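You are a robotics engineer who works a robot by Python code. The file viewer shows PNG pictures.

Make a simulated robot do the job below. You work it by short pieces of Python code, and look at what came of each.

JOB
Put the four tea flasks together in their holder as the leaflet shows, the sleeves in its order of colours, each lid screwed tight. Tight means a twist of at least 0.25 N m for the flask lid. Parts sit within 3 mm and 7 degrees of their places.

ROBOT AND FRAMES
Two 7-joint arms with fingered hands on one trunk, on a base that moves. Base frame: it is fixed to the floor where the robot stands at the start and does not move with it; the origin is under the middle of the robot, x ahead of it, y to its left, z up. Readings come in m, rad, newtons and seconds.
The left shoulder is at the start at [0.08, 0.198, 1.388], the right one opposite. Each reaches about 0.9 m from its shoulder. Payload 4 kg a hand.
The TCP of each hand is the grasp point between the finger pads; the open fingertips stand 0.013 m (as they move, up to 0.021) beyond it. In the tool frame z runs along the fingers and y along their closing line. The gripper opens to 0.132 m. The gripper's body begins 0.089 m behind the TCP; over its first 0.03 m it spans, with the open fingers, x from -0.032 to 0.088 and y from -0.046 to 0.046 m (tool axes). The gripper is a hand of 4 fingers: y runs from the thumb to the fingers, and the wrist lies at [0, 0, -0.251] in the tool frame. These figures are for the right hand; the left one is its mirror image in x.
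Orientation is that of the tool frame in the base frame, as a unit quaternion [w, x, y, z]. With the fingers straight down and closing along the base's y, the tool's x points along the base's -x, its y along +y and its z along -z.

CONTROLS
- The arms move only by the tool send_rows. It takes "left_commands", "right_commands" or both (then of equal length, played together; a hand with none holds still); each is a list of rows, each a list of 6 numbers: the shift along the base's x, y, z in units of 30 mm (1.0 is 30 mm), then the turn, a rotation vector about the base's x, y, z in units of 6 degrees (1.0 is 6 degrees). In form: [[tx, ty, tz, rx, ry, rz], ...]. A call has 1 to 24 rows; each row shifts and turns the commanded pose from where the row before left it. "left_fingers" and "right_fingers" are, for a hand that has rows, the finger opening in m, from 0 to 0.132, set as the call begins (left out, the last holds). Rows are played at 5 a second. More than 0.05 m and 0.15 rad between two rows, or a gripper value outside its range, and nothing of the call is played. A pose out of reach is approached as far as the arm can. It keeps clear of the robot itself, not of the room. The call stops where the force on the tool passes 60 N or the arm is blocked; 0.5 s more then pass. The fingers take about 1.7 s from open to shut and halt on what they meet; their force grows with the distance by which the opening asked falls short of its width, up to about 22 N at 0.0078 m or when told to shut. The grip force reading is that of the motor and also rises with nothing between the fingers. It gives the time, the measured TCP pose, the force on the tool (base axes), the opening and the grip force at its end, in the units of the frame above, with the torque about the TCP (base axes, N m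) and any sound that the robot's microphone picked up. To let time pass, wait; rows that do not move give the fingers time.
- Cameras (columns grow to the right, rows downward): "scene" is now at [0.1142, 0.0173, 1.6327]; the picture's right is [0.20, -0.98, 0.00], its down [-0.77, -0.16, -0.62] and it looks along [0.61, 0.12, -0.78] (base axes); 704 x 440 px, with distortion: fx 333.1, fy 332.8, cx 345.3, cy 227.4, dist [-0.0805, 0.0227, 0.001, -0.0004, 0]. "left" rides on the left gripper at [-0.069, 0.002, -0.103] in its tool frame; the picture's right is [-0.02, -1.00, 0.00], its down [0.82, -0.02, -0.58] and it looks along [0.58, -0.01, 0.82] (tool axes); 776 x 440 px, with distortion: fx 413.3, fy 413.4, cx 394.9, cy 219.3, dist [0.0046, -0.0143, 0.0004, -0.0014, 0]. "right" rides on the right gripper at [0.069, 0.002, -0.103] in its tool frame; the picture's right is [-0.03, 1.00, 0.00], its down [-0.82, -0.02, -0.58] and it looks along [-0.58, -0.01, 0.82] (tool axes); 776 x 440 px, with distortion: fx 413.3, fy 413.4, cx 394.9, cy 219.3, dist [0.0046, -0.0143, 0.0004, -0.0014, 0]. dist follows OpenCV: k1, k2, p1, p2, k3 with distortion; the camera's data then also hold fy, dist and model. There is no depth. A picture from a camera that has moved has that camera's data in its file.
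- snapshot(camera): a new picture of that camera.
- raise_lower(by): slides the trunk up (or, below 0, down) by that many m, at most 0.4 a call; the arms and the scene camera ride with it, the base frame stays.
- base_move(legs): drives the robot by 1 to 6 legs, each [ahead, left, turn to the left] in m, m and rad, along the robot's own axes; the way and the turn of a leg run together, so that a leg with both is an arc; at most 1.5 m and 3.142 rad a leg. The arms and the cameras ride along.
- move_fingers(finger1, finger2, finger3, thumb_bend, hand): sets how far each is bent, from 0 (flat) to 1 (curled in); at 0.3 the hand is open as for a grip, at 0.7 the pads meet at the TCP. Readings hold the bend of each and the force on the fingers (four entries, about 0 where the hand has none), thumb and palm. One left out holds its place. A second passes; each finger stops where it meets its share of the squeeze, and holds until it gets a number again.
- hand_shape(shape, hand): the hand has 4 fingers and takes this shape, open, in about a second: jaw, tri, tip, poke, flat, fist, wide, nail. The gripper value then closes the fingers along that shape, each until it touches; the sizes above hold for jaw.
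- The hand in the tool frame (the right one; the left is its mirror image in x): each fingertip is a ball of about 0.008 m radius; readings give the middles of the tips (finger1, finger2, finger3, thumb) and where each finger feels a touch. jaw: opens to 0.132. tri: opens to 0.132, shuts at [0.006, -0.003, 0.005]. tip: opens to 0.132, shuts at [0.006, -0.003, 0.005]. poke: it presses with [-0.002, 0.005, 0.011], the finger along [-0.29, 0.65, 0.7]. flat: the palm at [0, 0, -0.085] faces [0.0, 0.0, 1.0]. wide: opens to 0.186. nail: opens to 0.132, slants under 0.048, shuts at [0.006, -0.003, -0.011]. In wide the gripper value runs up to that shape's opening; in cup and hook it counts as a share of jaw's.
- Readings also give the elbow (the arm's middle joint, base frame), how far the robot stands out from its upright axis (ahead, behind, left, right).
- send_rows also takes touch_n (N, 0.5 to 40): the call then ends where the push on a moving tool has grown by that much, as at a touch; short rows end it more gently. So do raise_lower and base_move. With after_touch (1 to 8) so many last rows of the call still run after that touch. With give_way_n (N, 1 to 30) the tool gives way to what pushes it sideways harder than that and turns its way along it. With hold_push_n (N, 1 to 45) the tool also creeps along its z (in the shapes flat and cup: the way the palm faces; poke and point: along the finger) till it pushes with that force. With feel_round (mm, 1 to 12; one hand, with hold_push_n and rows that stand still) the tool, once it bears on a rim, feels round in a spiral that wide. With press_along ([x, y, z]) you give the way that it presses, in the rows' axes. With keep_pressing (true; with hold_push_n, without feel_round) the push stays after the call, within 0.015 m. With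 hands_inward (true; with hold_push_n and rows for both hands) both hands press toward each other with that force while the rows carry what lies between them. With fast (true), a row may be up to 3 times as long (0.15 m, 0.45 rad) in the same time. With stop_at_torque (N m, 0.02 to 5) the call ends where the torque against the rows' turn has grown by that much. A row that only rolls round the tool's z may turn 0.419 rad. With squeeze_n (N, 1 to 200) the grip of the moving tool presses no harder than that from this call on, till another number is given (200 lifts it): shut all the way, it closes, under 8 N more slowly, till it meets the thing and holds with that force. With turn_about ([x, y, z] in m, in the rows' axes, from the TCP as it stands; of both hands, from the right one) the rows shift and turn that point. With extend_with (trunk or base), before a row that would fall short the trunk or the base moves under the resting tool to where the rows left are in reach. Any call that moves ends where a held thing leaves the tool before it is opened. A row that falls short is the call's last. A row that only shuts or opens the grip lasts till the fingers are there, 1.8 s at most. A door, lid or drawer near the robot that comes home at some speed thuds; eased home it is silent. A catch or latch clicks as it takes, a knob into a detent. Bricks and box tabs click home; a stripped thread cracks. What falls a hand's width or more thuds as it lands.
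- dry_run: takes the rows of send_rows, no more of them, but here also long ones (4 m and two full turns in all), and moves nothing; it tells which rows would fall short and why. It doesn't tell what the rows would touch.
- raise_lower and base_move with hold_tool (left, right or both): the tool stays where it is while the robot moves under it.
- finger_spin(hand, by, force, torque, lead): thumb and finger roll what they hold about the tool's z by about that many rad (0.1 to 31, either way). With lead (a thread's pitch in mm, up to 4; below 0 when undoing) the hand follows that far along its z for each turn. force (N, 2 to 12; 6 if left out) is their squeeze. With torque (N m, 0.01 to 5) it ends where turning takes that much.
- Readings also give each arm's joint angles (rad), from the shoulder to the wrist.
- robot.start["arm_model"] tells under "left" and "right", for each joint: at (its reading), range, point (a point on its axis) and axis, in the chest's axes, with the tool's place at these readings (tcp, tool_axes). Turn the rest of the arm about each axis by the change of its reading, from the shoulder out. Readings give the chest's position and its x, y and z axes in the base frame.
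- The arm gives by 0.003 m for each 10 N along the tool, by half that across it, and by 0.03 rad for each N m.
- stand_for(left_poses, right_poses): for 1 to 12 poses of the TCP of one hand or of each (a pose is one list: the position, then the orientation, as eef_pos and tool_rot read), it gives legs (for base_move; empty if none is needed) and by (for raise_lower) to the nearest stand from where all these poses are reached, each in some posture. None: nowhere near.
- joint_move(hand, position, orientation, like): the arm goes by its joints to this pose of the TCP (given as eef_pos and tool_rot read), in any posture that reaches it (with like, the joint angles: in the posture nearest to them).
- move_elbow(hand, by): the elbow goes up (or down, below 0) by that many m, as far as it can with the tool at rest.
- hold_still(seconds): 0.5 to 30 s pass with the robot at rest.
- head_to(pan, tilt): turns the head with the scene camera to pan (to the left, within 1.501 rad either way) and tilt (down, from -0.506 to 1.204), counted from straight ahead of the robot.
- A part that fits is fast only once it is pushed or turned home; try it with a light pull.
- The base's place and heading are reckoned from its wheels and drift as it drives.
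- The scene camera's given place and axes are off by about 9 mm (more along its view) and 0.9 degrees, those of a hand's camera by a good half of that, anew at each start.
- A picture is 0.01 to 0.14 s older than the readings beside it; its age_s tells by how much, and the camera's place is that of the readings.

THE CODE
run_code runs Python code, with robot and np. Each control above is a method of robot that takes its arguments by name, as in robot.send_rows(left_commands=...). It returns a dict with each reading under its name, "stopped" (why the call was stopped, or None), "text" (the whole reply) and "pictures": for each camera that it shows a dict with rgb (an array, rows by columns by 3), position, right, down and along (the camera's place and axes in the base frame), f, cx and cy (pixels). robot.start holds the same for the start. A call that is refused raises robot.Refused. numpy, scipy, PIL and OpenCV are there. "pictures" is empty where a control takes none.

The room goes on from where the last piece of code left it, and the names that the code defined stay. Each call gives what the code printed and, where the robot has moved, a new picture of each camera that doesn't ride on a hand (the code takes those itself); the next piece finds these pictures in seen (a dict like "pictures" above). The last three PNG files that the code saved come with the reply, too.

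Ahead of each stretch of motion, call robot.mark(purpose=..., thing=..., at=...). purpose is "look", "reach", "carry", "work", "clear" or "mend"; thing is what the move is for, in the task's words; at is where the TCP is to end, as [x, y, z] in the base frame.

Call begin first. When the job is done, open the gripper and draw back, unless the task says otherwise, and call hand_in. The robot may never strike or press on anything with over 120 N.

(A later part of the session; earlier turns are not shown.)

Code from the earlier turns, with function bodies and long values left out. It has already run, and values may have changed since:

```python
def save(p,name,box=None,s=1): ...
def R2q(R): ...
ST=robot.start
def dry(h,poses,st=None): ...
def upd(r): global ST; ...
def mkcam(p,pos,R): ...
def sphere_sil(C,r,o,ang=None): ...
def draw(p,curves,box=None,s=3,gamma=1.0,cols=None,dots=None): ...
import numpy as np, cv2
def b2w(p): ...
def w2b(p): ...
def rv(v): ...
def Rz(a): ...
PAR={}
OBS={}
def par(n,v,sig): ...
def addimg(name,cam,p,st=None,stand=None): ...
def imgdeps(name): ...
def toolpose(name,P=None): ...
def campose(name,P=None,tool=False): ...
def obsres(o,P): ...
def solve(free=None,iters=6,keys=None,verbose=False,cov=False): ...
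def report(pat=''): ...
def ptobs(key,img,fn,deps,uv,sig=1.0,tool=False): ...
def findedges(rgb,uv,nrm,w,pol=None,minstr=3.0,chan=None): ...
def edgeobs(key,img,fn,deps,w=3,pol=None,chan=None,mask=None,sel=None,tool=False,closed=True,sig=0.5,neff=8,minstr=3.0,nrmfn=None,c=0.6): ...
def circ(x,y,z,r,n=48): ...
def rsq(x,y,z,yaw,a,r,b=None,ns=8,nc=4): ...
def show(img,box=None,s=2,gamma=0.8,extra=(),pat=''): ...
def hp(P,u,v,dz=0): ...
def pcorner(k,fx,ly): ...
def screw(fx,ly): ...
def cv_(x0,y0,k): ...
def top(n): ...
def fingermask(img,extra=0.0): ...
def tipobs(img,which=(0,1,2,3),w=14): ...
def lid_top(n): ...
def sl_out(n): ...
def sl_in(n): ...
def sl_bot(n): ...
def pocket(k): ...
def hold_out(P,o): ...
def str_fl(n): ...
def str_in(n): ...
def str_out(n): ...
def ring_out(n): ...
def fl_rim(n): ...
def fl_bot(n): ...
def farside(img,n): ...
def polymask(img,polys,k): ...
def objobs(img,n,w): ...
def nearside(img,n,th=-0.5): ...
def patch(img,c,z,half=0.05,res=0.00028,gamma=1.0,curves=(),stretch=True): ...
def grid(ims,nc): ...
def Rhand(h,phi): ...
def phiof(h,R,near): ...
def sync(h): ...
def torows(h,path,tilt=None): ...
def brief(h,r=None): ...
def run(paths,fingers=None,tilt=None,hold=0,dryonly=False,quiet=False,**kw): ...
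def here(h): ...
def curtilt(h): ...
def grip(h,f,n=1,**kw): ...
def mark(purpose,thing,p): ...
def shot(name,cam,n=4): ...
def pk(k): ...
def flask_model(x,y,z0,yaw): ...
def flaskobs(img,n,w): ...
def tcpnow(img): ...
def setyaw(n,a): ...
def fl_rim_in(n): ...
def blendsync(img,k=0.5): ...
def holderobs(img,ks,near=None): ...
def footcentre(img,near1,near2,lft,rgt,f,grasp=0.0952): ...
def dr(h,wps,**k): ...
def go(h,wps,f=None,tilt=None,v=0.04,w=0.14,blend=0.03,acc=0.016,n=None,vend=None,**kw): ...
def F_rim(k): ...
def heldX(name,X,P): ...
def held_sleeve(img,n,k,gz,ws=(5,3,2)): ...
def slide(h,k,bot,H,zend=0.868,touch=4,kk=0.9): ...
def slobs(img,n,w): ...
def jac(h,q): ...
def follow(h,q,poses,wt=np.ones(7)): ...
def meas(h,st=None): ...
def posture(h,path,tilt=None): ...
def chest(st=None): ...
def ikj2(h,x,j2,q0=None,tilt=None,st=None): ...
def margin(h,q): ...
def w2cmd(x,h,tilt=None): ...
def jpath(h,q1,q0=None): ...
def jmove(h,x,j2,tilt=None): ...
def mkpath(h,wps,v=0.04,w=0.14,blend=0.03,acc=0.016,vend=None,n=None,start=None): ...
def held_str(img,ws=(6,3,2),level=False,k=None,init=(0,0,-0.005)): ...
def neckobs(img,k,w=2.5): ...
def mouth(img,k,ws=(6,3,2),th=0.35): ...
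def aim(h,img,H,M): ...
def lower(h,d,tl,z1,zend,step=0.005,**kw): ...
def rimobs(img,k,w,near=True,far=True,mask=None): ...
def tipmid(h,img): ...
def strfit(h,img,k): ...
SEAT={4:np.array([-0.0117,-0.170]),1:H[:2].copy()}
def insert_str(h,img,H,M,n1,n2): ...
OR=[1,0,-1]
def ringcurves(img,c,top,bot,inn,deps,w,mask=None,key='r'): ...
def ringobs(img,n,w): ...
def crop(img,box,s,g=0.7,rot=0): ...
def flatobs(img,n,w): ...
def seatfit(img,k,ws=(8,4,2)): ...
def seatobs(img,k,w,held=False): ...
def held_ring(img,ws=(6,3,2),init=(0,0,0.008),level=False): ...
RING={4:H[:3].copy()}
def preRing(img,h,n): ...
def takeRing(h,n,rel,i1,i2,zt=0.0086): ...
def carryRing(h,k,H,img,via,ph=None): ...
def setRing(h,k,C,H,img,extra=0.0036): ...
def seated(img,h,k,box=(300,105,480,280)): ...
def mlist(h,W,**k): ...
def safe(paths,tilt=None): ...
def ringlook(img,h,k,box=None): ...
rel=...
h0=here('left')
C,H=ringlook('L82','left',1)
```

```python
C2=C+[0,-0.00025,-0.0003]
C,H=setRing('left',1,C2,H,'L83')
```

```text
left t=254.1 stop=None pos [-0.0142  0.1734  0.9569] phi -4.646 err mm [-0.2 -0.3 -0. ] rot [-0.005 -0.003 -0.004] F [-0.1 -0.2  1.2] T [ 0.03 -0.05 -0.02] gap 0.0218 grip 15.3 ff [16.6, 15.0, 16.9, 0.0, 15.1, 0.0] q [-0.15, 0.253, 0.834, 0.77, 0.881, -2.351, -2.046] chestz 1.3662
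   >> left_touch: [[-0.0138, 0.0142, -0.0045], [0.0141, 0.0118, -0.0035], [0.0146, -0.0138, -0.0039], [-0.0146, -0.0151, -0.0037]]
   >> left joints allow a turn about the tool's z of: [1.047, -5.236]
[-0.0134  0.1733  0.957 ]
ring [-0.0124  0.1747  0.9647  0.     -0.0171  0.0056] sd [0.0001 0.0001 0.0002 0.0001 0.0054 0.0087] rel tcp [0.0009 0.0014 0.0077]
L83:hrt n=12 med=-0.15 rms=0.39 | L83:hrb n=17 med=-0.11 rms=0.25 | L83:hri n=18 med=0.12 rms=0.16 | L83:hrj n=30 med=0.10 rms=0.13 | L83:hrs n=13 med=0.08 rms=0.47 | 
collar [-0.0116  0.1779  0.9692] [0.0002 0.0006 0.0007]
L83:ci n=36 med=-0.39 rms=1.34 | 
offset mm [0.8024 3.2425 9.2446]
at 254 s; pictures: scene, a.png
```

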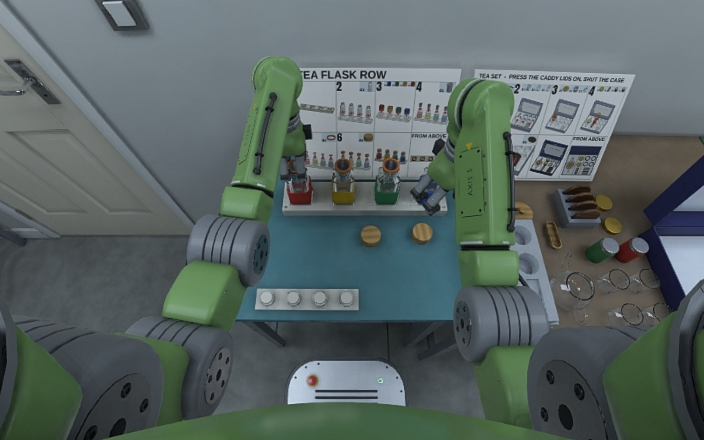

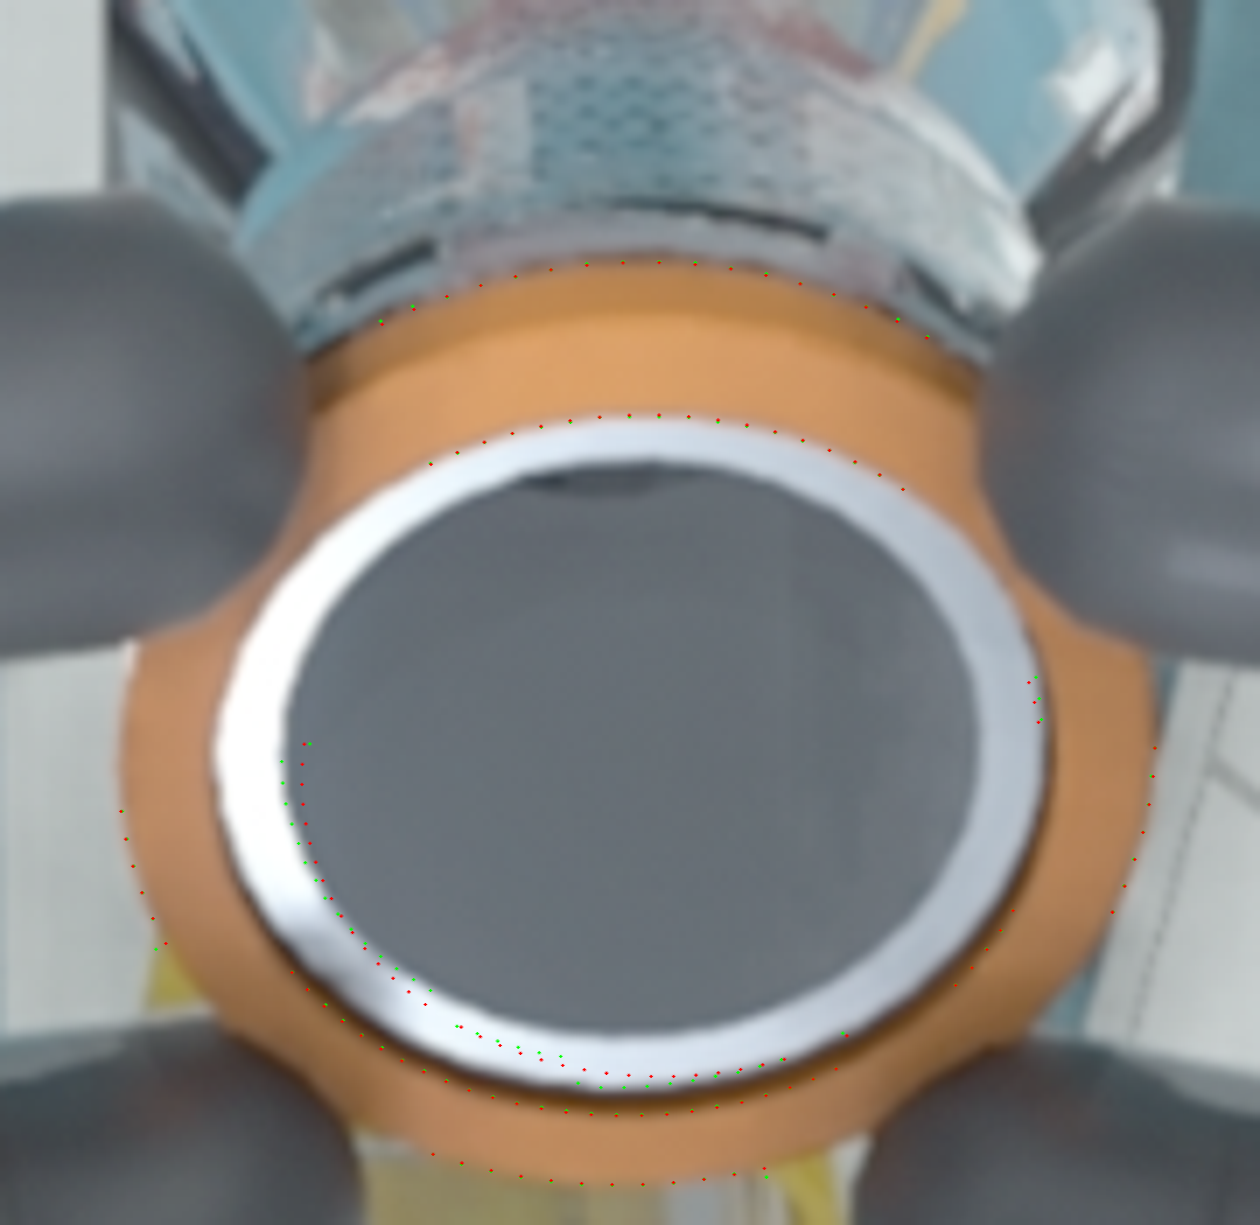

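```python
h0=here('left'); mark('clear','ring for flask 1',h0[:3])
r=grip('left',0.040)
H=seated('L84','left',1,box=(320,100,500,275))
print(RING, [PAR['F%d'%k] for k in (1,2,3,4)])
print([ (k,PAR[k]) for k in PAR if k.startswith('lid')])
```

```text
left t=255.3 stop=None pos [-0.0135  0.1729  0.9577] phi -4.646 err mm [ 0.5 -0.8  0.8] rot [-0.006 -0.001 -0.004] F [ 0.7  0.5 -0.3] T [-0.01 -0.02  0.03] gap 0.0447 grip 0.1 ff [0.0, 0.0, 0.0, 0.1, 0.0, 0.1] q [-0.15, 0.251, 0.834, 0.77, 0.881, -2.351, -2.046] chestz 1.3661
   >> left_mean force: [0.09, 0.19, 1.34]
   >> right_mean force: [-0.01, -0.05, -0.02]
   >> left joints allow a turn about the tool's z of: [1.047, -5.236]
ring [-0.0129  0.1744  0.9658  0.     -0.0034 -0.003 ] sd [0.     0.0001 0.0002 0.0001 0.0059 0.0062] rel tcp [0.0009 0.0015 0.0089]
L84:hrt n=43 med=-0.23 rms=0.38 | L84:hrb n=34 med=0.02 rms=0.44 | L84:hri n=42 med=-0.01 rms=0.20 | L84:hrj n=38 med=0.07 rms=0.12 | L84:hrs n=13 med=0.12 rms=0.19 | L84:hrk n=3 med=2.20 rms=1.97 | 
collar [-0.013   0.1747  0.9646] ring top over collar top mm [ 0.0543 -0.2388  1.1903]
L84:ci n=96 med=0.00 rms=0.09 | 
{4: array([-0.0129, -0.1692,  0.9655]), 3: array([-0.0117, -0.0539,  0.9649]), 2: array([-0.0125,  0.0613,  0.9652]), 1: array([-0.0129,  0.1744,  0.9658])} [array([-0.0123,  0.1757]), array([-0.0123,  0.0599]), array([-0.0122, -0.0543]), array([-0.012 , -0.1699])]
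[('liddim', array([0.8253, 0.0257])), ('lid1', array([0.2142, 0.3176])), ('lid2', array([-0.2368,  0.3239])), ('lid3', array([-0.1273, -0.011 ])), ('lid4', array([-0.1197, -0.1463]))]
at 255 s; pictures: scene, a.png
```

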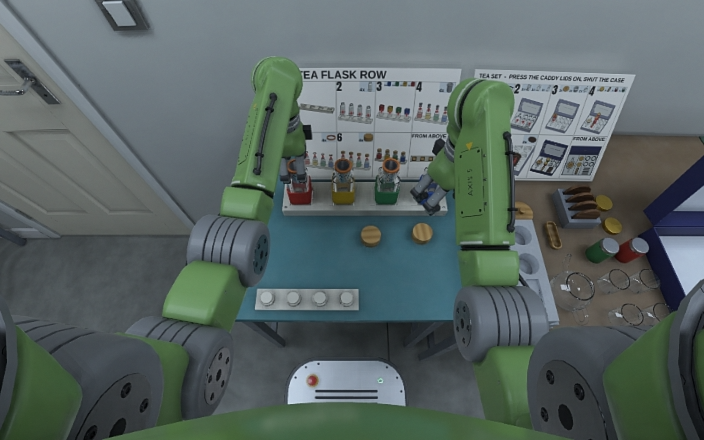

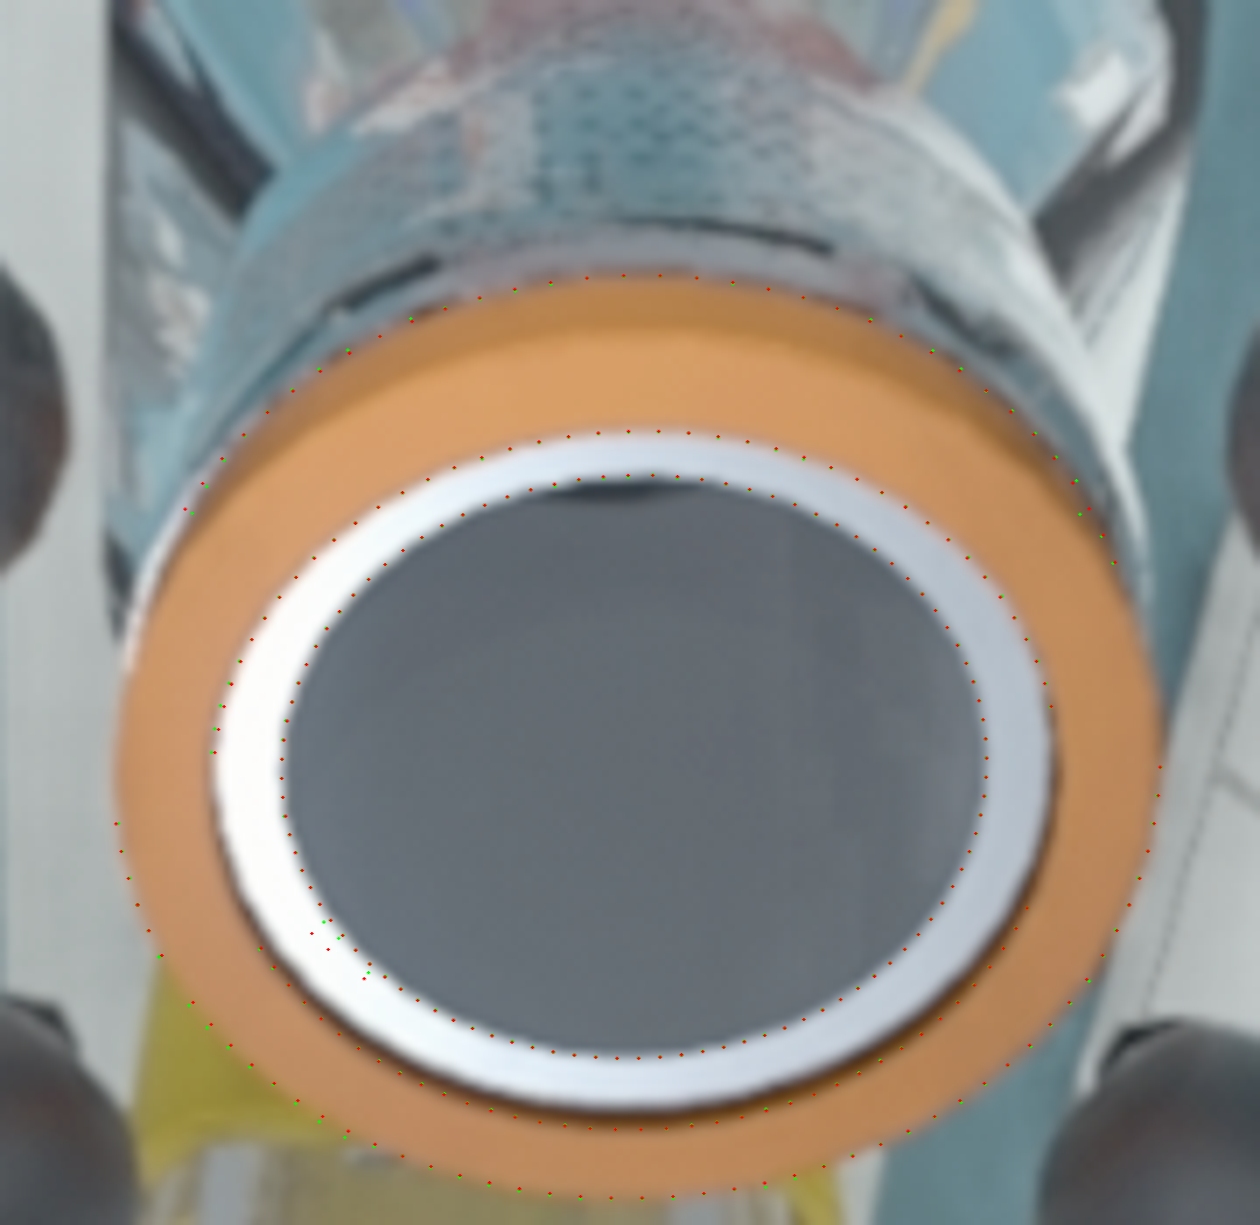

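```python
blendsync('L84',0.5); hl=here('left'); hr=here('right')
l2=PAR['lid2']; l4=PAR['lid4']
WPL=[(hl[0],hl[1],0.998,hl[3]),(hl[0]-0.09,hl[1]+0.07,0.985,-4.55),(l2[0],l2[1],0.885,-4.4)]
WPR=[(l4[0]-0.004,l4[1],0.93,3.9),(l4[0],l4[1],0.858,3.95)]
mlist('left',WPL,blend=[0.02,0.05]); mlist('right',WPR,blend=0.03)
pl=mkpath('left',WPL,blend=[0.02,0.05]); n=len(pl); pr=mkpath('right',WPR,blend=0.03,n=n)
# let the fingers close before the hand sinks beside flask 4
print(np.round(pr,3))
safe({'left':pl,'right':pr})
```

```text
tcp [-0.0138  0.173   0.9569] dev mm [ 0.2 -0.7 -0. ]
n 13 min -0.0214 at [-0.237  0.324  0.885 -4.4  ] [ 0.26 -0.66  1.    1.5 ] end -0.0214 [ 0.26 -0.66  1.    1.5   0.86 -2.33 -2.22]
n 7 min 0.0120 at [-0.125 -0.146  0.988  3.768] [ 0.   -0.41  1.45  0.92] end 0.0307 [ 0.   -0.29  1.01  0.99  2.41  2.12  0.03]
[[-0.125 -0.146  0.995  3.752]
 [-0.125 -0.146  0.987  3.771]
 [-0.124 -0.146  0.975  3.798]
 [-0.124 -0.146  0.959  3.834]
 [-0.124 -0.146  0.94   3.872]
 [-0.123 -0.146  0.922  3.9  ]
 [-0.122 -0.146  0.906  3.916]
 [-0.122 -0.146  0.892  3.926]
 [-0.121 -0.146  0.881  3.934]
 [-0.121 -0.146  0.872  3.94 ]
 [-0.12  -0.146  0.865  3.945]
 [-0.12  -0.146  0.86   3.948]
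 [-0.12  -0.146  0.858  3.95 ]]
Traceback (most recent call last):
  File "code122", line 9, in <module>
    safe({'left':pl,'right':pr})
    ~~~~^^^^^^^^^^^^^^^^^^^^^^^^
  File "code112", line 5, in safe
    if m<min(-0.012,m0-0.002): raise RuntimeError('near trunk %s %.3f %s'%(h,m,Q[-1]))
                               ^^^^^^^^^^^^^^^^^^^^^^^^^^^^^^^^^^^^^^^^^^^^^^^^^^^^^^^
RuntimeError: near trunk left -0.021 [ 0.2555 -0.6609  1.0027  1.5014  0.8643 -2.3335 -2.2208]
at 255 s; pictures: scene
```

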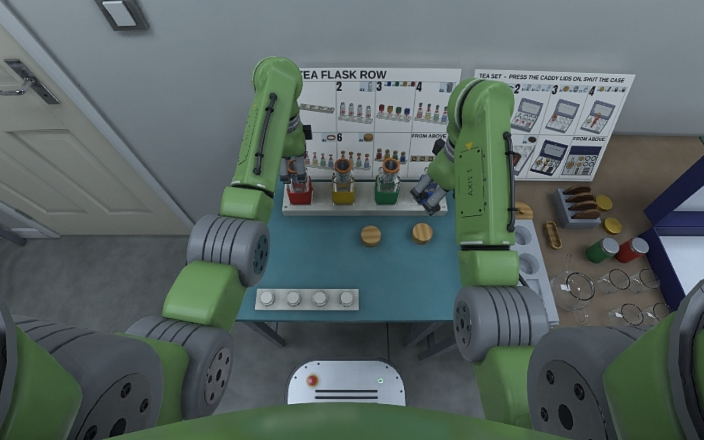

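```python
for ph in (-4.2,-4.65,-5.0):
    print(ph)
    mlist('left',[(hl[0],hl[1],0.998,hl[3]),(hl[0]-0.06,hl[1]+0.06,0.985,ph),(-0.15,0.29,0.90,ph)],blend=[0.02,0.05])
    mlist('left',[(hl[0],hl[1],0.998,hl[3]),(hl[0]-0.06,hl[1]+0.06,0.985,ph),(-0.15,0.29,0.90,ph),(l2[0]+0.02,l2[1]-0.006,0.855,ph),(l2[0],l2[1],0.845,ph),(l2[0],l2[1],0.82,ph)],blend=[0.02,0.05,0.03,0.02,0.01])
```

```text
-4.2
n 13 min 0.0125 at [-0.15  0.29  0.9  -4.2 ] [ 0.11 -0.41  1.08  1.17] end 0.0125 [ 0.11 -0.41  1.08  1.17  0.86 -2.33 -1.87]
n 17 min -0.0174 at [-0.236  0.324  0.839 -4.2  ] [ 0.25 -0.63  0.92  1.42] end -0.0138 [ 0.26 -0.6   0.87  1.4   0.69 -2.05 -2.19]
-4.65
n 12 min 0.0202 at [-0.15  0.29  0.9  -4.65] [ 0.11 -0.36  0.98  1.26] end 0.0202 [ 0.11 -0.36  0.98  1.26  0.9  -2.39 -2.28]
n 16 min -0.0089 at [-0.236  0.324  0.839 -4.65 ] [ 0.25 -0.57  0.8   1.51] end -0.0054 [ 0.26 -0.54  0.75  1.49  0.72 -2.1  -2.62]
-5.0
n 12 min 0.0268 at [-0.15  0.29  0.9  -5.  ] [ 0.11 -0.31  0.89  1.32] end 0.0268 [ 0.11 -0.31  0.89  1.32  0.94 -2.44 -2.6 ]
n 17 min -0.0016 at [-0.237  0.324  0.838 -5.   ] [ 0.25 -0.51  0.71  1.58] end 0.0017 [ 0.26 -0.49  0.66  1.56  0.74 -2.14 -2.94]
at 255 s; pictures: none, as the robot has not moved
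```

```python
WPL=[(hl[0],hl[1],0.998,hl[3]),(hl[0]-0.06,hl[1]+0.06,0.985,hl[3]),(-0.15,0.29,0.915,hl[3])]
pl=mkpath('left',WPL,blend=[0.02,0.05]); n=len(pl); pr=mkpath('right',WPR,blend=0.03,n=n); print(n)
safe({'left':pl,'right':pr})
mark('reach','lid for flask 4',(l4[0],l4[1],0.8195))
r=upd(robot.hand_shape(shape='jaw',hand='right'))
r=run({'left':pl,'right':pr},{'right':0.062},squeeze_n=200)
shot('R85','right'); shot('L85','left')
for w in (6,3): objobs('R85','lid4',w); solve(free=['lid4'])
report('R85:'); print(PAR['lid4'],PAR['liddim'],toolpose('R85')[0])
save(show('R85',None,2,0.7,pat='R85:'),'a.png')
```

```text
11
left t=258.8 stop=None pos [-0.1488  0.2903  0.9152] phi -4.646 err mm [1.2 0.3 0.2] rot [ 0.002 -0.004 -0.002] F [ 0.6  0.3 -0.2] T [-0.01 -0.    0.  ] gap 0.0388 grip 0.2 ff [0.0, 0.0, 0.1, 0.0, 0.0, 0.0] q [0.105, -0.38, 1.054, 1.225, 0.932, -2.433, -2.244] chestz 1.3668
   >> left joints allow a turn about the tool's z of: [1.047, -5.411]
   >> right joints allow a turn about the tool's z of: [3.142, -3.142]
right t=258.8 stop=None pos [-0.119  -0.1453  0.8573] phi 3.953 err mm [ 0.7  1.  -0.7] rot [0.003 0.006 0.003] F [ 0.1 -0.5  0.3] T [ 0.01 -0.01  0.  ] gap 0.0616 grip 0.0 ff [0.0, 0.0, 0.1, 0.1, 0.1, 0.0] q [0.007, -0.271, 0.998, 0.979, 2.416, 2.121, 0.023] chestz 1.3668
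   >> left joints allow a turn about the tool's z of: [1.047, -5.411]
   >> right joints allow a turn about the tool's z of: [3.142, -3.142]
R85:lid4 n=47 med=-0.87 rms=2.04 | 
[-0.1197 -0.1462] [0.8253 0.0257] [-0.1191 -0.1448  0.8574]
at 259 s; pictures: scene, a.png
```

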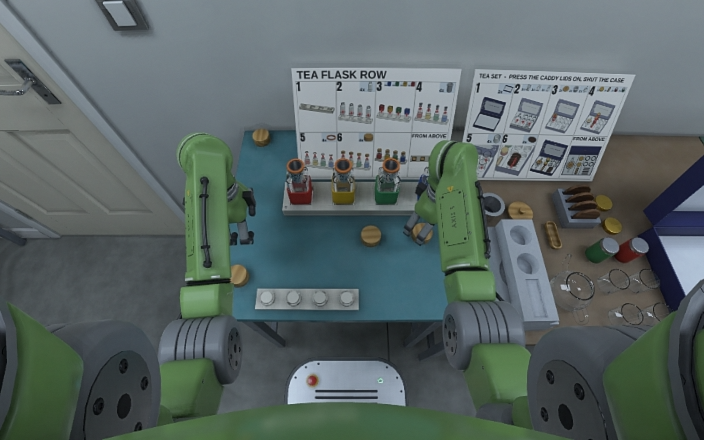

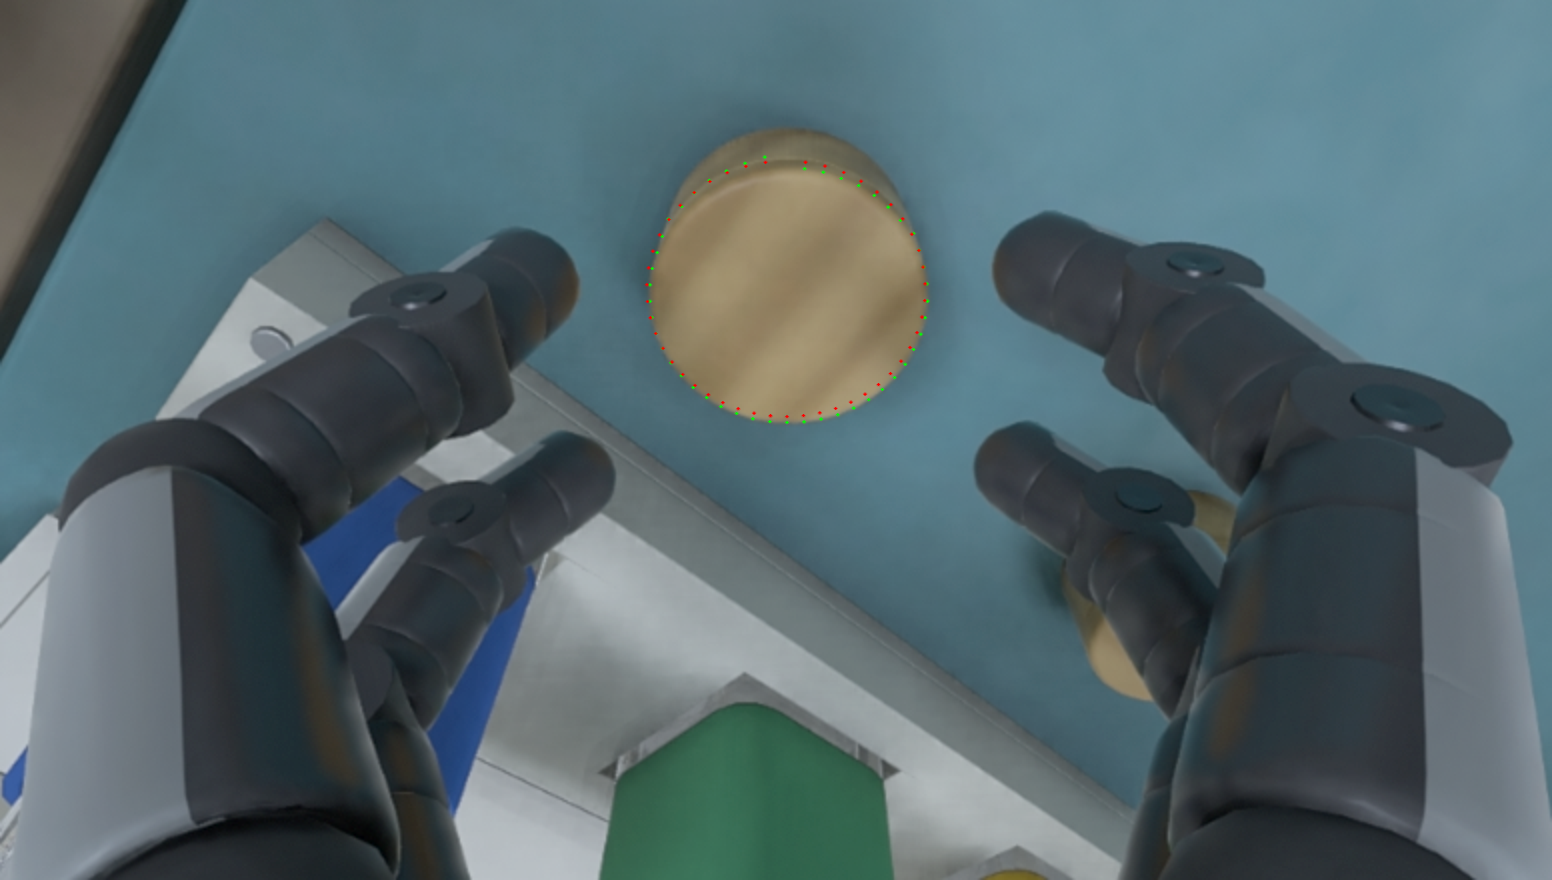

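```python
par('LD',[0.0257,0.0245],np.array([0.0003,0.002]))
def lidobs(img,nm,w,mask=None,top_near=True):
    o=np.array(campose(img)['position']); c=PAR[nm][:2].copy(); u=o[:2]-c; u/=np.linalg.norm(u); cs=lambda X:((X[:,:2]-c)@u)/np.linalg.norm(X[:,:2]-c,axis=1)
    edgeobs('lt',img,lambda P,o:heldX(nm,circ(0,0,0,P['LD'][0],96),P),[nm,'LD'],w,pol=-1,chan=OR,sel=lambda X,uv,n:cs(X)<0.15,mask=mask)
    edgeobs('lb',img,lambda P,o:heldX(nm,circ(0,0,-P['LD'][1],P['LD'][0],96),P),[nm,'LD'],w,pol=-1,chan=OR,sel=lambda X,uv,n:cs(X)>0.55,mask=mask)
    if top_near: edgeobs('ln',img,lambda P,o:heldX(nm,circ(0,0,0,P['LD'][0],96),P),[nm,'LD'],min(w,3),pol=-1,sel=lambda X,uv,n:cs(X)>0.6,mask=mask,minstr=2)
def lidfit(img,init,level=True,ws=(8,4,2),sd=(.003,.003,.003),free=(),mask=None):
    nm='LID_'+img; par(nm,[*init,0,0,0],np.array([*sd,1e-4]+[1e-4 if level else .06]*2))
    for w in ws: lidobs(img,nm,w,mask); s=solve(free=[nm]+list(free),iters=4)
    t=toolpose(img)[0]; print('lid',PAR[nm],'sd',s[nm],'rel tcp',PAR[nm][:3]-t); report(img+':l'); return PAR[nm]
OBS.pop('R85:lid4',None)
L=lidfit('R85',[*PAR['lid4'],0.8255],free=['LD'],mask=False); print(PAR['LD'],L[2]-PAR['LD'][1])
save(show('R85',(290,40,500,230),6,0.7,pat='R85:'),'a.png')
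```

```text
lid [-0.1191 -0.145   0.8256  0.     -0.      0.    ] sd [0.0005 0.0005 0.0014 0.0001 0.0001 0.0001] rel tcp [-0.0001 -0.0002 -0.0318]
R85:lt n=53 med=0.03 rms=0.13 | R85:lb n=31 med=-0.09 rms=0.21 | R85:ln n=26 med=0.08 rms=1.32 | 
[0.0256 0.0261] 0.799526779375402
at 259 s; pictures: a.png
```

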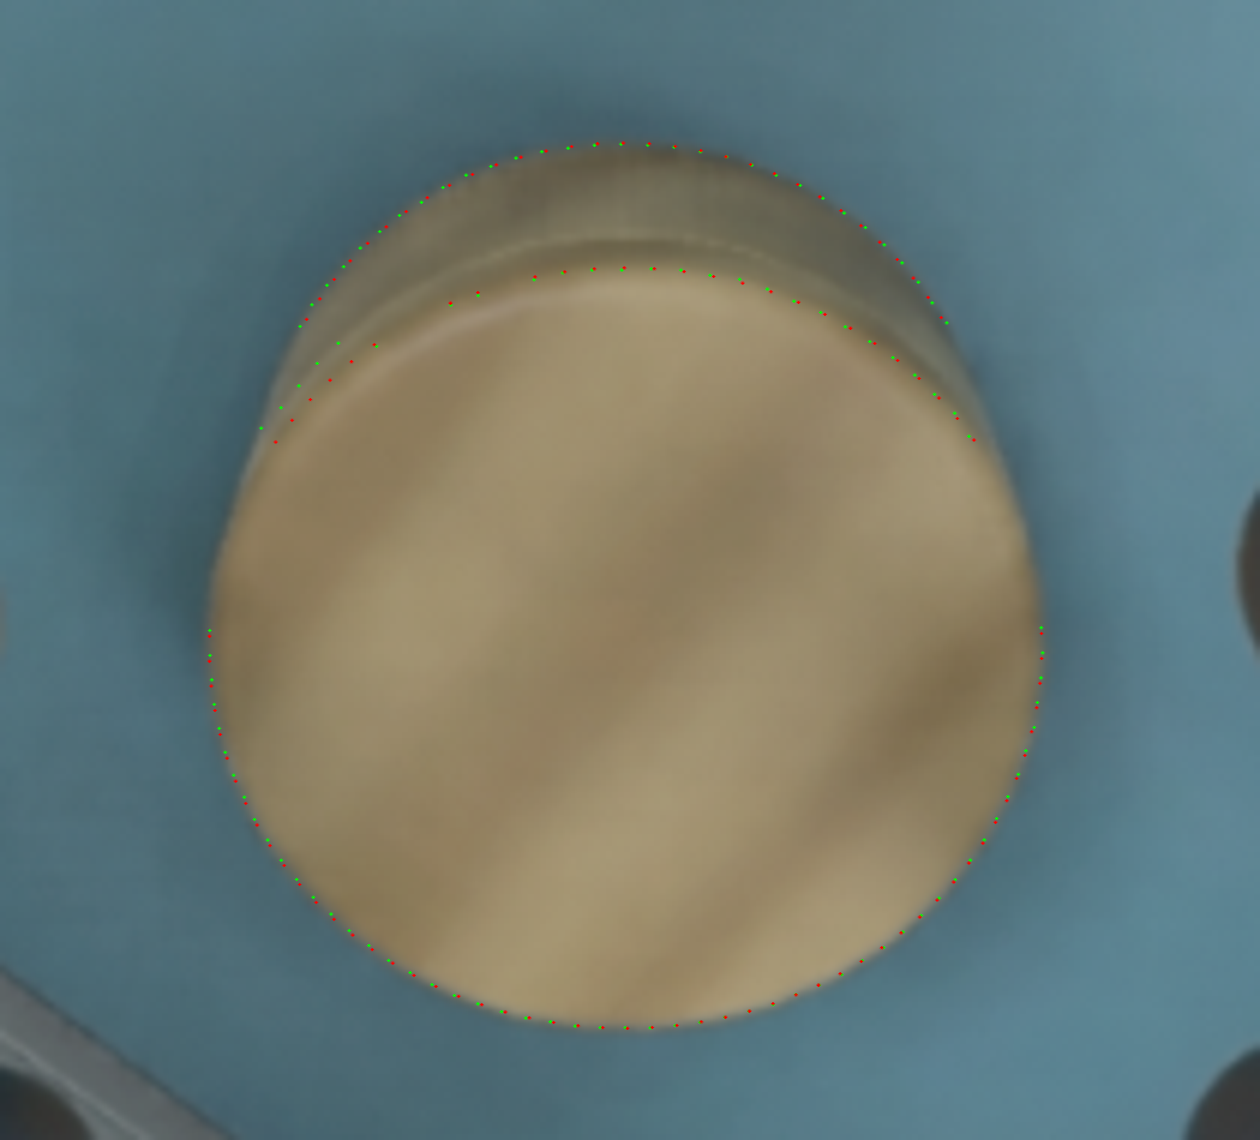

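```python
h0=here('right'); t=toolpose('R85')[0]; d=L[:3]-t
r=go('right',[(h0[0]+d[0],h0[1]+d[1],h0[2]+d[2]-0.0068,h0[3])],f=0.055,v=0.015)
r=grip('right',0.0); print(ST['right_fingertips'])
shot('R86','right'); t=toolpose('R86')[0]
L=lidfit('R86',t+[0,0,0.007],level=False)
save(show('R86',(250,80,550,330),4,0.7,pat='R86:'),'a.png')
```

```text
right t=260.1 stop=None pos [-0.1189 -0.1452  0.8197] phi 3.954 err mm [1.  1.2 0.3] rot [0.002 0.005 0.004] F [-0.7 -0.2  0.6] T [ 0.04 -0.04  0.02] gap 0.0548 grip 0.0 ff [0.1, 0.0, 0.0, 0.1, 0.0, 0.0] q [0.005, -0.222, 0.883, 0.958, 2.489, 1.988, 0.099] chestz 1.3668
   >> right joints allow a turn about the tool's z of: [2.967, -3.142]
right t=261.4 stop=None pos [-0.1189 -0.1454  0.8196] phi 3.954 err mm [0.9 1.1 0.2] rot [0.002 0.005 0.004] F [-0.3  0.5  0. ] T [-0.01  0.03 -0.04] gap 0.0353 grip 15.5 ff [11.7, 13.5, 11.7, 0.0, 13.2, 0.0] q [0.005, -0.222, 0.883, 0.96, 2.491, 1.986, 0.099] chestz 1.3668
   >> left_mean force: [-0.19, -0.04, -0.06]
   >> right_mean force: [0.18, 0.01, 0.15]
   >> right_touch: [[0.0158, 0.021, 0.0042], [-0.0155, 0.0205, 0.0053], [-0.0161, -0.0193, 0.0052], [0.0159, -0.02, 0.005]]
   >> right joints allow a turn about the tool's z of: [2.967, -3.142]
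[[0.0174, 0.0248, 0.0049], [-0.0185, 0.0242, 0.0049], [-0.0181, -0.0236, 0.005], [0.0189, -0.0247, 0.0055]]
lid [-0.1203 -0.1444  0.8267  0.     -0.0369 -0.0266] sd [0.0001 0.0001 0.0002 0.0001 0.0056 0.0061] rel tcp [-0.0012  0.0004  0.0071]
R86:lt n=16 med=-0.01 rms=0.12 | R86:lb n=23 med=-0.02 rms=0.18 | R86:ln n=16 med=0.00 rms=0.65 |
at 261 s; pictures: scene, a.png
```

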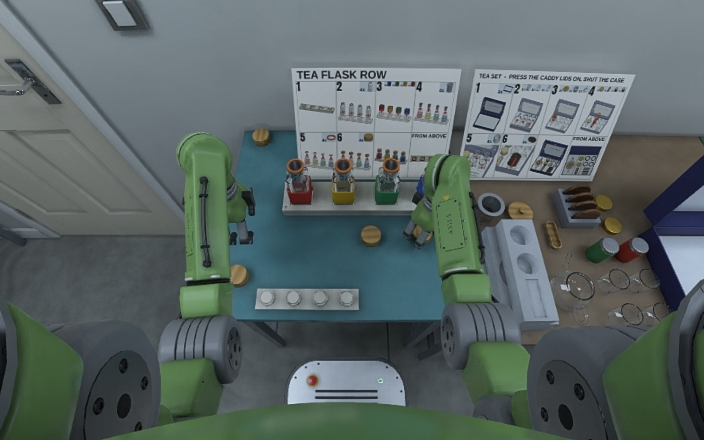

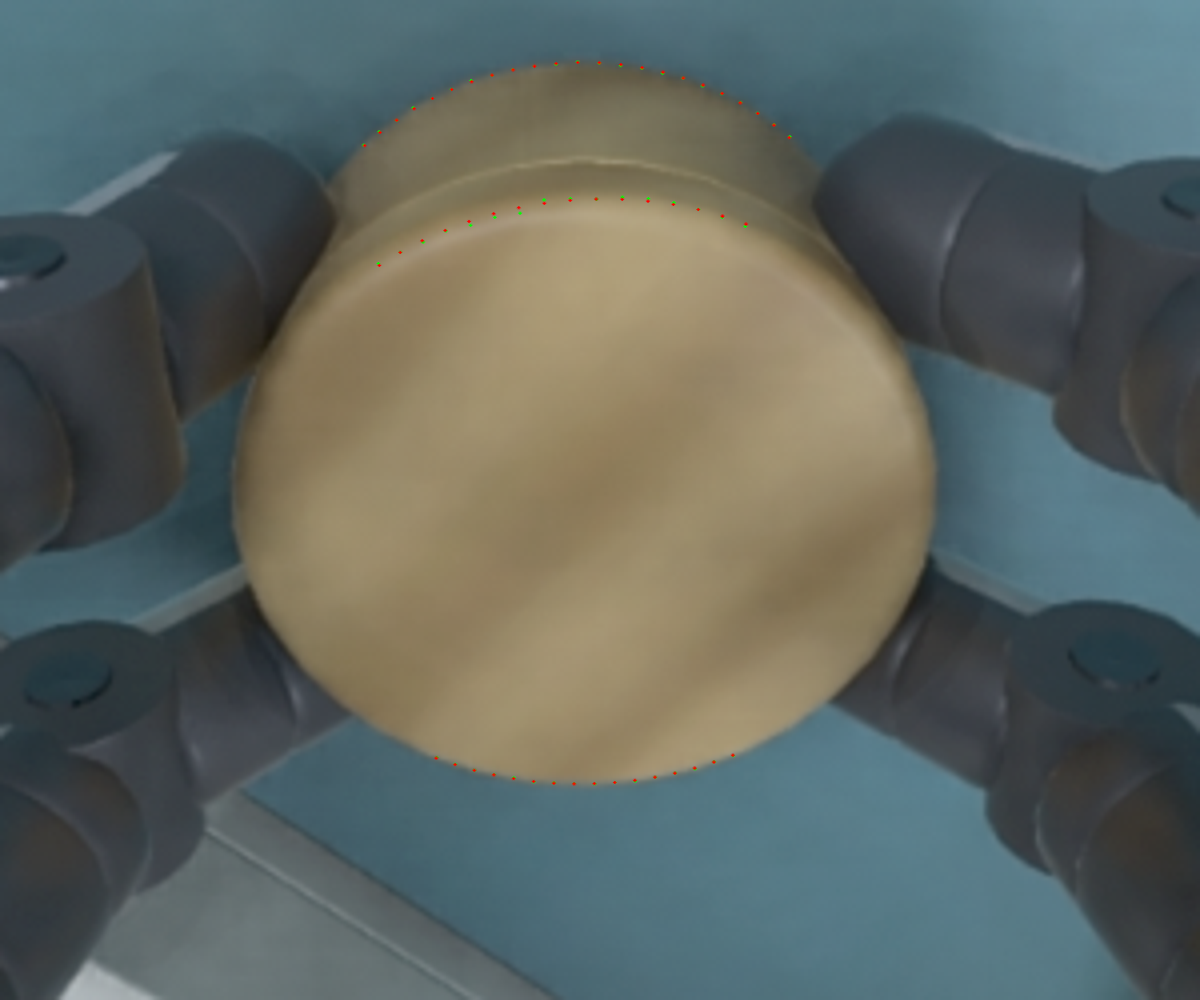

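```python
def lidobs(img,nm,w,mask=None,top_near=True):
    o=np.array(campose(img)['position']); c=PAR[nm][:2].copy(); u=o[:2]-c; u/=np.linalg.norm(u); cs=lambda X:((X[:,:2]-c)@u)/np.linalg.norm(X[:,:2]-c,axis=1)
    top=lambda P,o:heldX(nm,circ(0,0,0,P['LD'][0],96),P)
    edgeobs('lt',img,top,[nm,'LD'],w,pol=-1,chan=OR,sel=lambda X,uv,n:cs(X)<0.2,mask=False)
    edgeobs('lb',img,lambda P,o:heldX(nm,circ(0,0,-P['LD'][1],P['LD'][0],96),P),[nm,'LD'],w,pol=-1,chan=OR,sel=lambda X,uv,n:cs(X)>0.7,mask=False)
    edgeobs('ln',img,lambda P,o:heldX(nm,circ(0,0,-P['LD2'][0],P['LD'][0],96),P),[nm,'LD','LD2'],min(w,2.5),pol=1,sel=lambda X,uv,n:cs(X)>0.8,mask=False,minstr=1.5)
par('LD2',[0.005],np.array([0.002]))
L=lidfit('R86',t+[0,0,0.007],level=True,free=['LD2']); print(PAR['LD2'])
L=lidfit('R86',t+[0,0,0.007],level=False,free=['LD2']); print(PAR['LD2'])
L0=lidfit('R85',[*PAR['lid4'],0.8255],level=False)
save(show('R86',(290,80,500,290),6,0.7,pat='R86:'),'a.png')
h0=here('right'); F=PAR['F4']
for ph in (6.6,6.8):
    W_=[(h0[0]-0.004,h0[1],0.90,h0[3]+0.25*(ph-h0[3])),(h0[0]+0.015,h0[1]-0.004,1.005,h0[3]+0.62*(ph-h0[3])),(F[0],F[1],1.005,ph-0.05),(F[0],F[1],0.993,ph)]
    mlist('right',W_,blend=[0.03,0.04,0.01],w=0.145)
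    try: safe({'right':mkpath('right',W_,blend=[0.03,0.04,0.01],w=0.145)})
    except Exception as e: print(e)
```

```text
lid [-0.1198 -0.145   0.8265  0.     -0.     -0.    ] sd [0.0001 0.0001 0.0002 0.0001 0.0001 0.0001] rel tcp [-0.0007 -0.0002  0.0069]
R86:lt n=55 med=0.01 rms=0.19 | R86:lb n=25 med=-0.03 rms=0.24 | R86:ln n=16 med=0.01 rms=0.62 | 
[0.0054]
lid [-0.1199 -0.145   0.8265  0.     -0.0057 -0.0118] sd [0.0003 0.0003 0.0002 0.0001 0.0153 0.0144] rel tcp [-0.0009 -0.0002  0.0069]
R86:lt n=54 med=0.01 rms=0.17 | R86:lb n=25 med=-0.04 rms=0.17 | R86:ln n=16 med=0.00 rms=0.53 | 
[0.0051]
lid [-0.1206 -0.1464  0.8268  0.      0.0586 -0.0578] sd [0.0002 0.0001 0.0003 0.0001 0.0084 0.0126] rel tcp [-0.0015 -0.0016 -0.0307]
R85:lt n=55 med=0.01 rms=0.41 | R85:lb n=23 med=-0.02 rms=0.23 | R85:ln n=3 med=-0.15 rms=0.71 | 
n 29 min 0.0169 at [-0.115 -0.148  0.95   5.075] [ 0.01 -0.38  1.4   0.81] end 0.1100 [ 0.05  0.19  1.33  0.23  2.38  2.17 -2.7 ]
n 31 min 0.0164 at [-0.114 -0.148  0.954  5.205] [ 0.01 -0.38  1.43  0.79] end 0.1103 [ 0.05  0.19  1.34  0.2   2.39  2.15 -2.89]
at 261 s; pictures: scene, a.png
```

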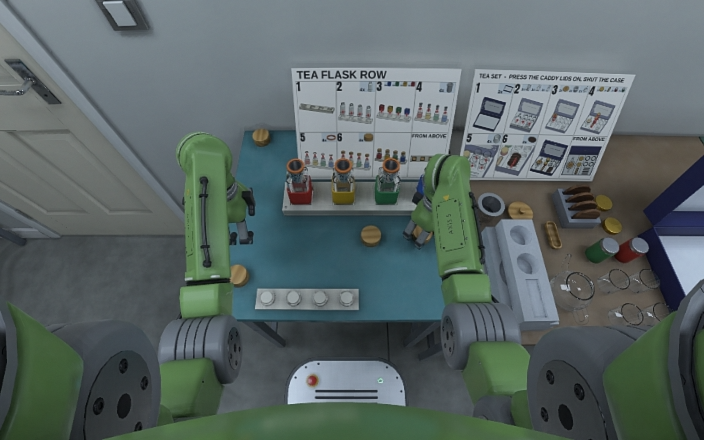

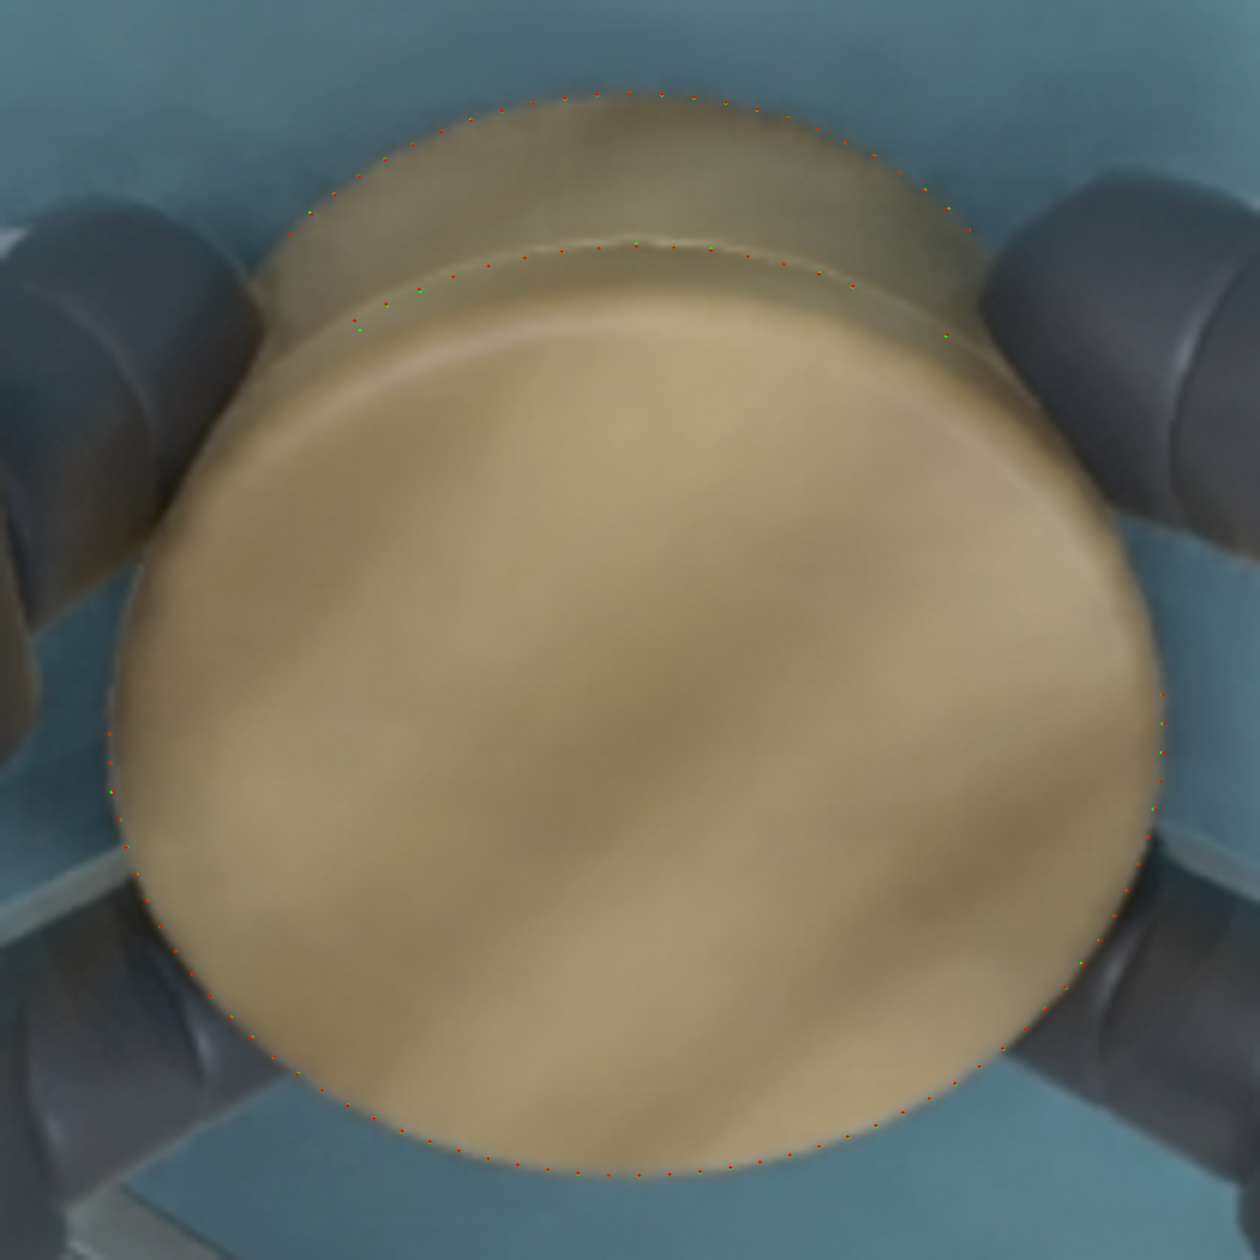

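```python
def withphi(p,ph0,ph1,i0=1,i1=None,wmax=0.146):
    n=len(p); i1=n-1 if i1 is None else i1; m=i1-i0
    w=np.minimum(1,np.minimum((np.arange(m)+1)/2.5,(m-np.arange(m))/2.5)); w=w/w.sum()*(ph1-ph0)
    assert np.abs(w).max()<=wmax,(np.abs(w).max(),n)
    p=p.copy(); p[:,3]=ph0+np.r_[np.zeros(i0),np.cumsum(w),np.ones(n-i1)*(ph1-ph0)]; return p
def rot2(a): return np.array([[np.cos(a),-np.sin(a)],[np.sin(a),np.cos(a)]])
blendsync('R86',0.6); h0=here('right'); ph=6.6
off=rot2(ph-h0[3])@np.array([-0.0008,-0.0002]); T=PAR['F4']-off
p=mkpath('right',[(h0[0]-0.004,h0[1],0.90,h0[3]),(h0[0]+0.012,h0[1]-0.004,1.012,h0[3]),(T[0],T[1],1.006,h0[3])],blend=[0.03,0.04],n=22)
p=withphi(p,h0[3],ph,1,22); print(np.round(p,3))
safe({'right':p})
```

```text
tcp [-0.1191 -0.1448  0.8196] dev mm [0.7 1.6 0.2]
[[-0.12  -0.145  0.824  3.952]
 [-0.12  -0.145  0.834  4.006]
 [-0.121 -0.145  0.847  4.115]
 [-0.122 -0.145  0.865  4.252]
 [-0.122 -0.146  0.886  4.388]
 [-0.122 -0.146  0.907  4.525]
 [-0.119 -0.146  0.928  4.661]
 [-0.117 -0.147  0.946  4.798]
 [-0.115 -0.148  0.961  4.934]
 [-0.113 -0.148  0.974  5.071]
 [-0.11  -0.149  0.985  5.208]
 [-0.105 -0.15   0.995  5.344]
 [-0.097 -0.152  1.003  5.481]
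 [-0.086 -0.154  1.008  5.617]
 [-0.075 -0.156  1.01   5.754]
 [-0.064 -0.159  1.009  5.89 ]
 [-0.05  -0.162  1.008  6.027]
 [-0.037 -0.164  1.008  6.163]
 [-0.027 -0.167  1.007  6.3  ]
 [-0.02  -0.168  1.006  6.436]
 [-0.015 -0.169  1.006  6.545]
 [-0.013 -0.17   1.006  6.6  ]]
at 261 s; pictures: scene
```

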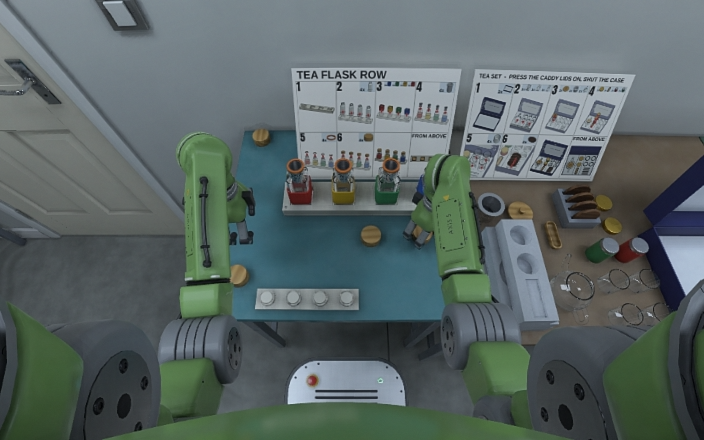

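```python
mark('carry','lid for flask 4',(T[0],T[1],0.972))
r=run({'right':p})
shot('R87','right'); t=toolpose('R87')[0]; print(t)
L=lidfit('R87',t+[0,0,0.007],level=False)
ex=[circ(*RING[4][:2],0.9605,0.0203),circ(*PAR['F4'],0.945,0.0204)]
save(show('R87',(270,0,520,290),4,0.7,extra=ex,pat='R87:'),'a.png')
save(show('R87',None,2,0.7,pat='zzz'),'b.png')
```

```text
right t=266.3 stop=None pos [-0.0128 -0.1717  1.0058] phi 6.600 err mm [ 0.  -2.  -0.2] rot [ 0.001  0.002 -0.   ] F [-0.3  0.1  0.7] T [-0.02  0.03  0.03] gap 0.0348 grip 22.1 ff [20.8, 21.5, 20.5, 0.1, 21.9, 0.0] q [0.056, 0.194, 1.356, 0.218, 2.361, 2.21, -2.724] chestz 1.3668
   >> right_touch: [[0.0158, 0.021, 0.0042], [-0.0154, 0.0196, 0.0048], [-0.0166, -0.0185, 0.0042], [0.0167, -0.0202, 0.0035]]
   >> right joints allow a turn about the tool's z of: [6.109, -0.349]
[-0.0125 -0.1718  1.0056]
lid [-0.0126 -0.1723  1.013   0.      0.0226 -0.0425] sd [0.0001 0.0001 0.0002 0.0001 0.007  0.0039] rel tcp [-0.0001 -0.0005  0.0073]
R87:lt n=54 med=0.19 rms=0.50 | R87:lb n=10 med=-0.05 rms=0.71 | R87:ln n=12 med=-0.02 rms=0.33 |
at 266 s; pictures: scene, a.png, b.png
```

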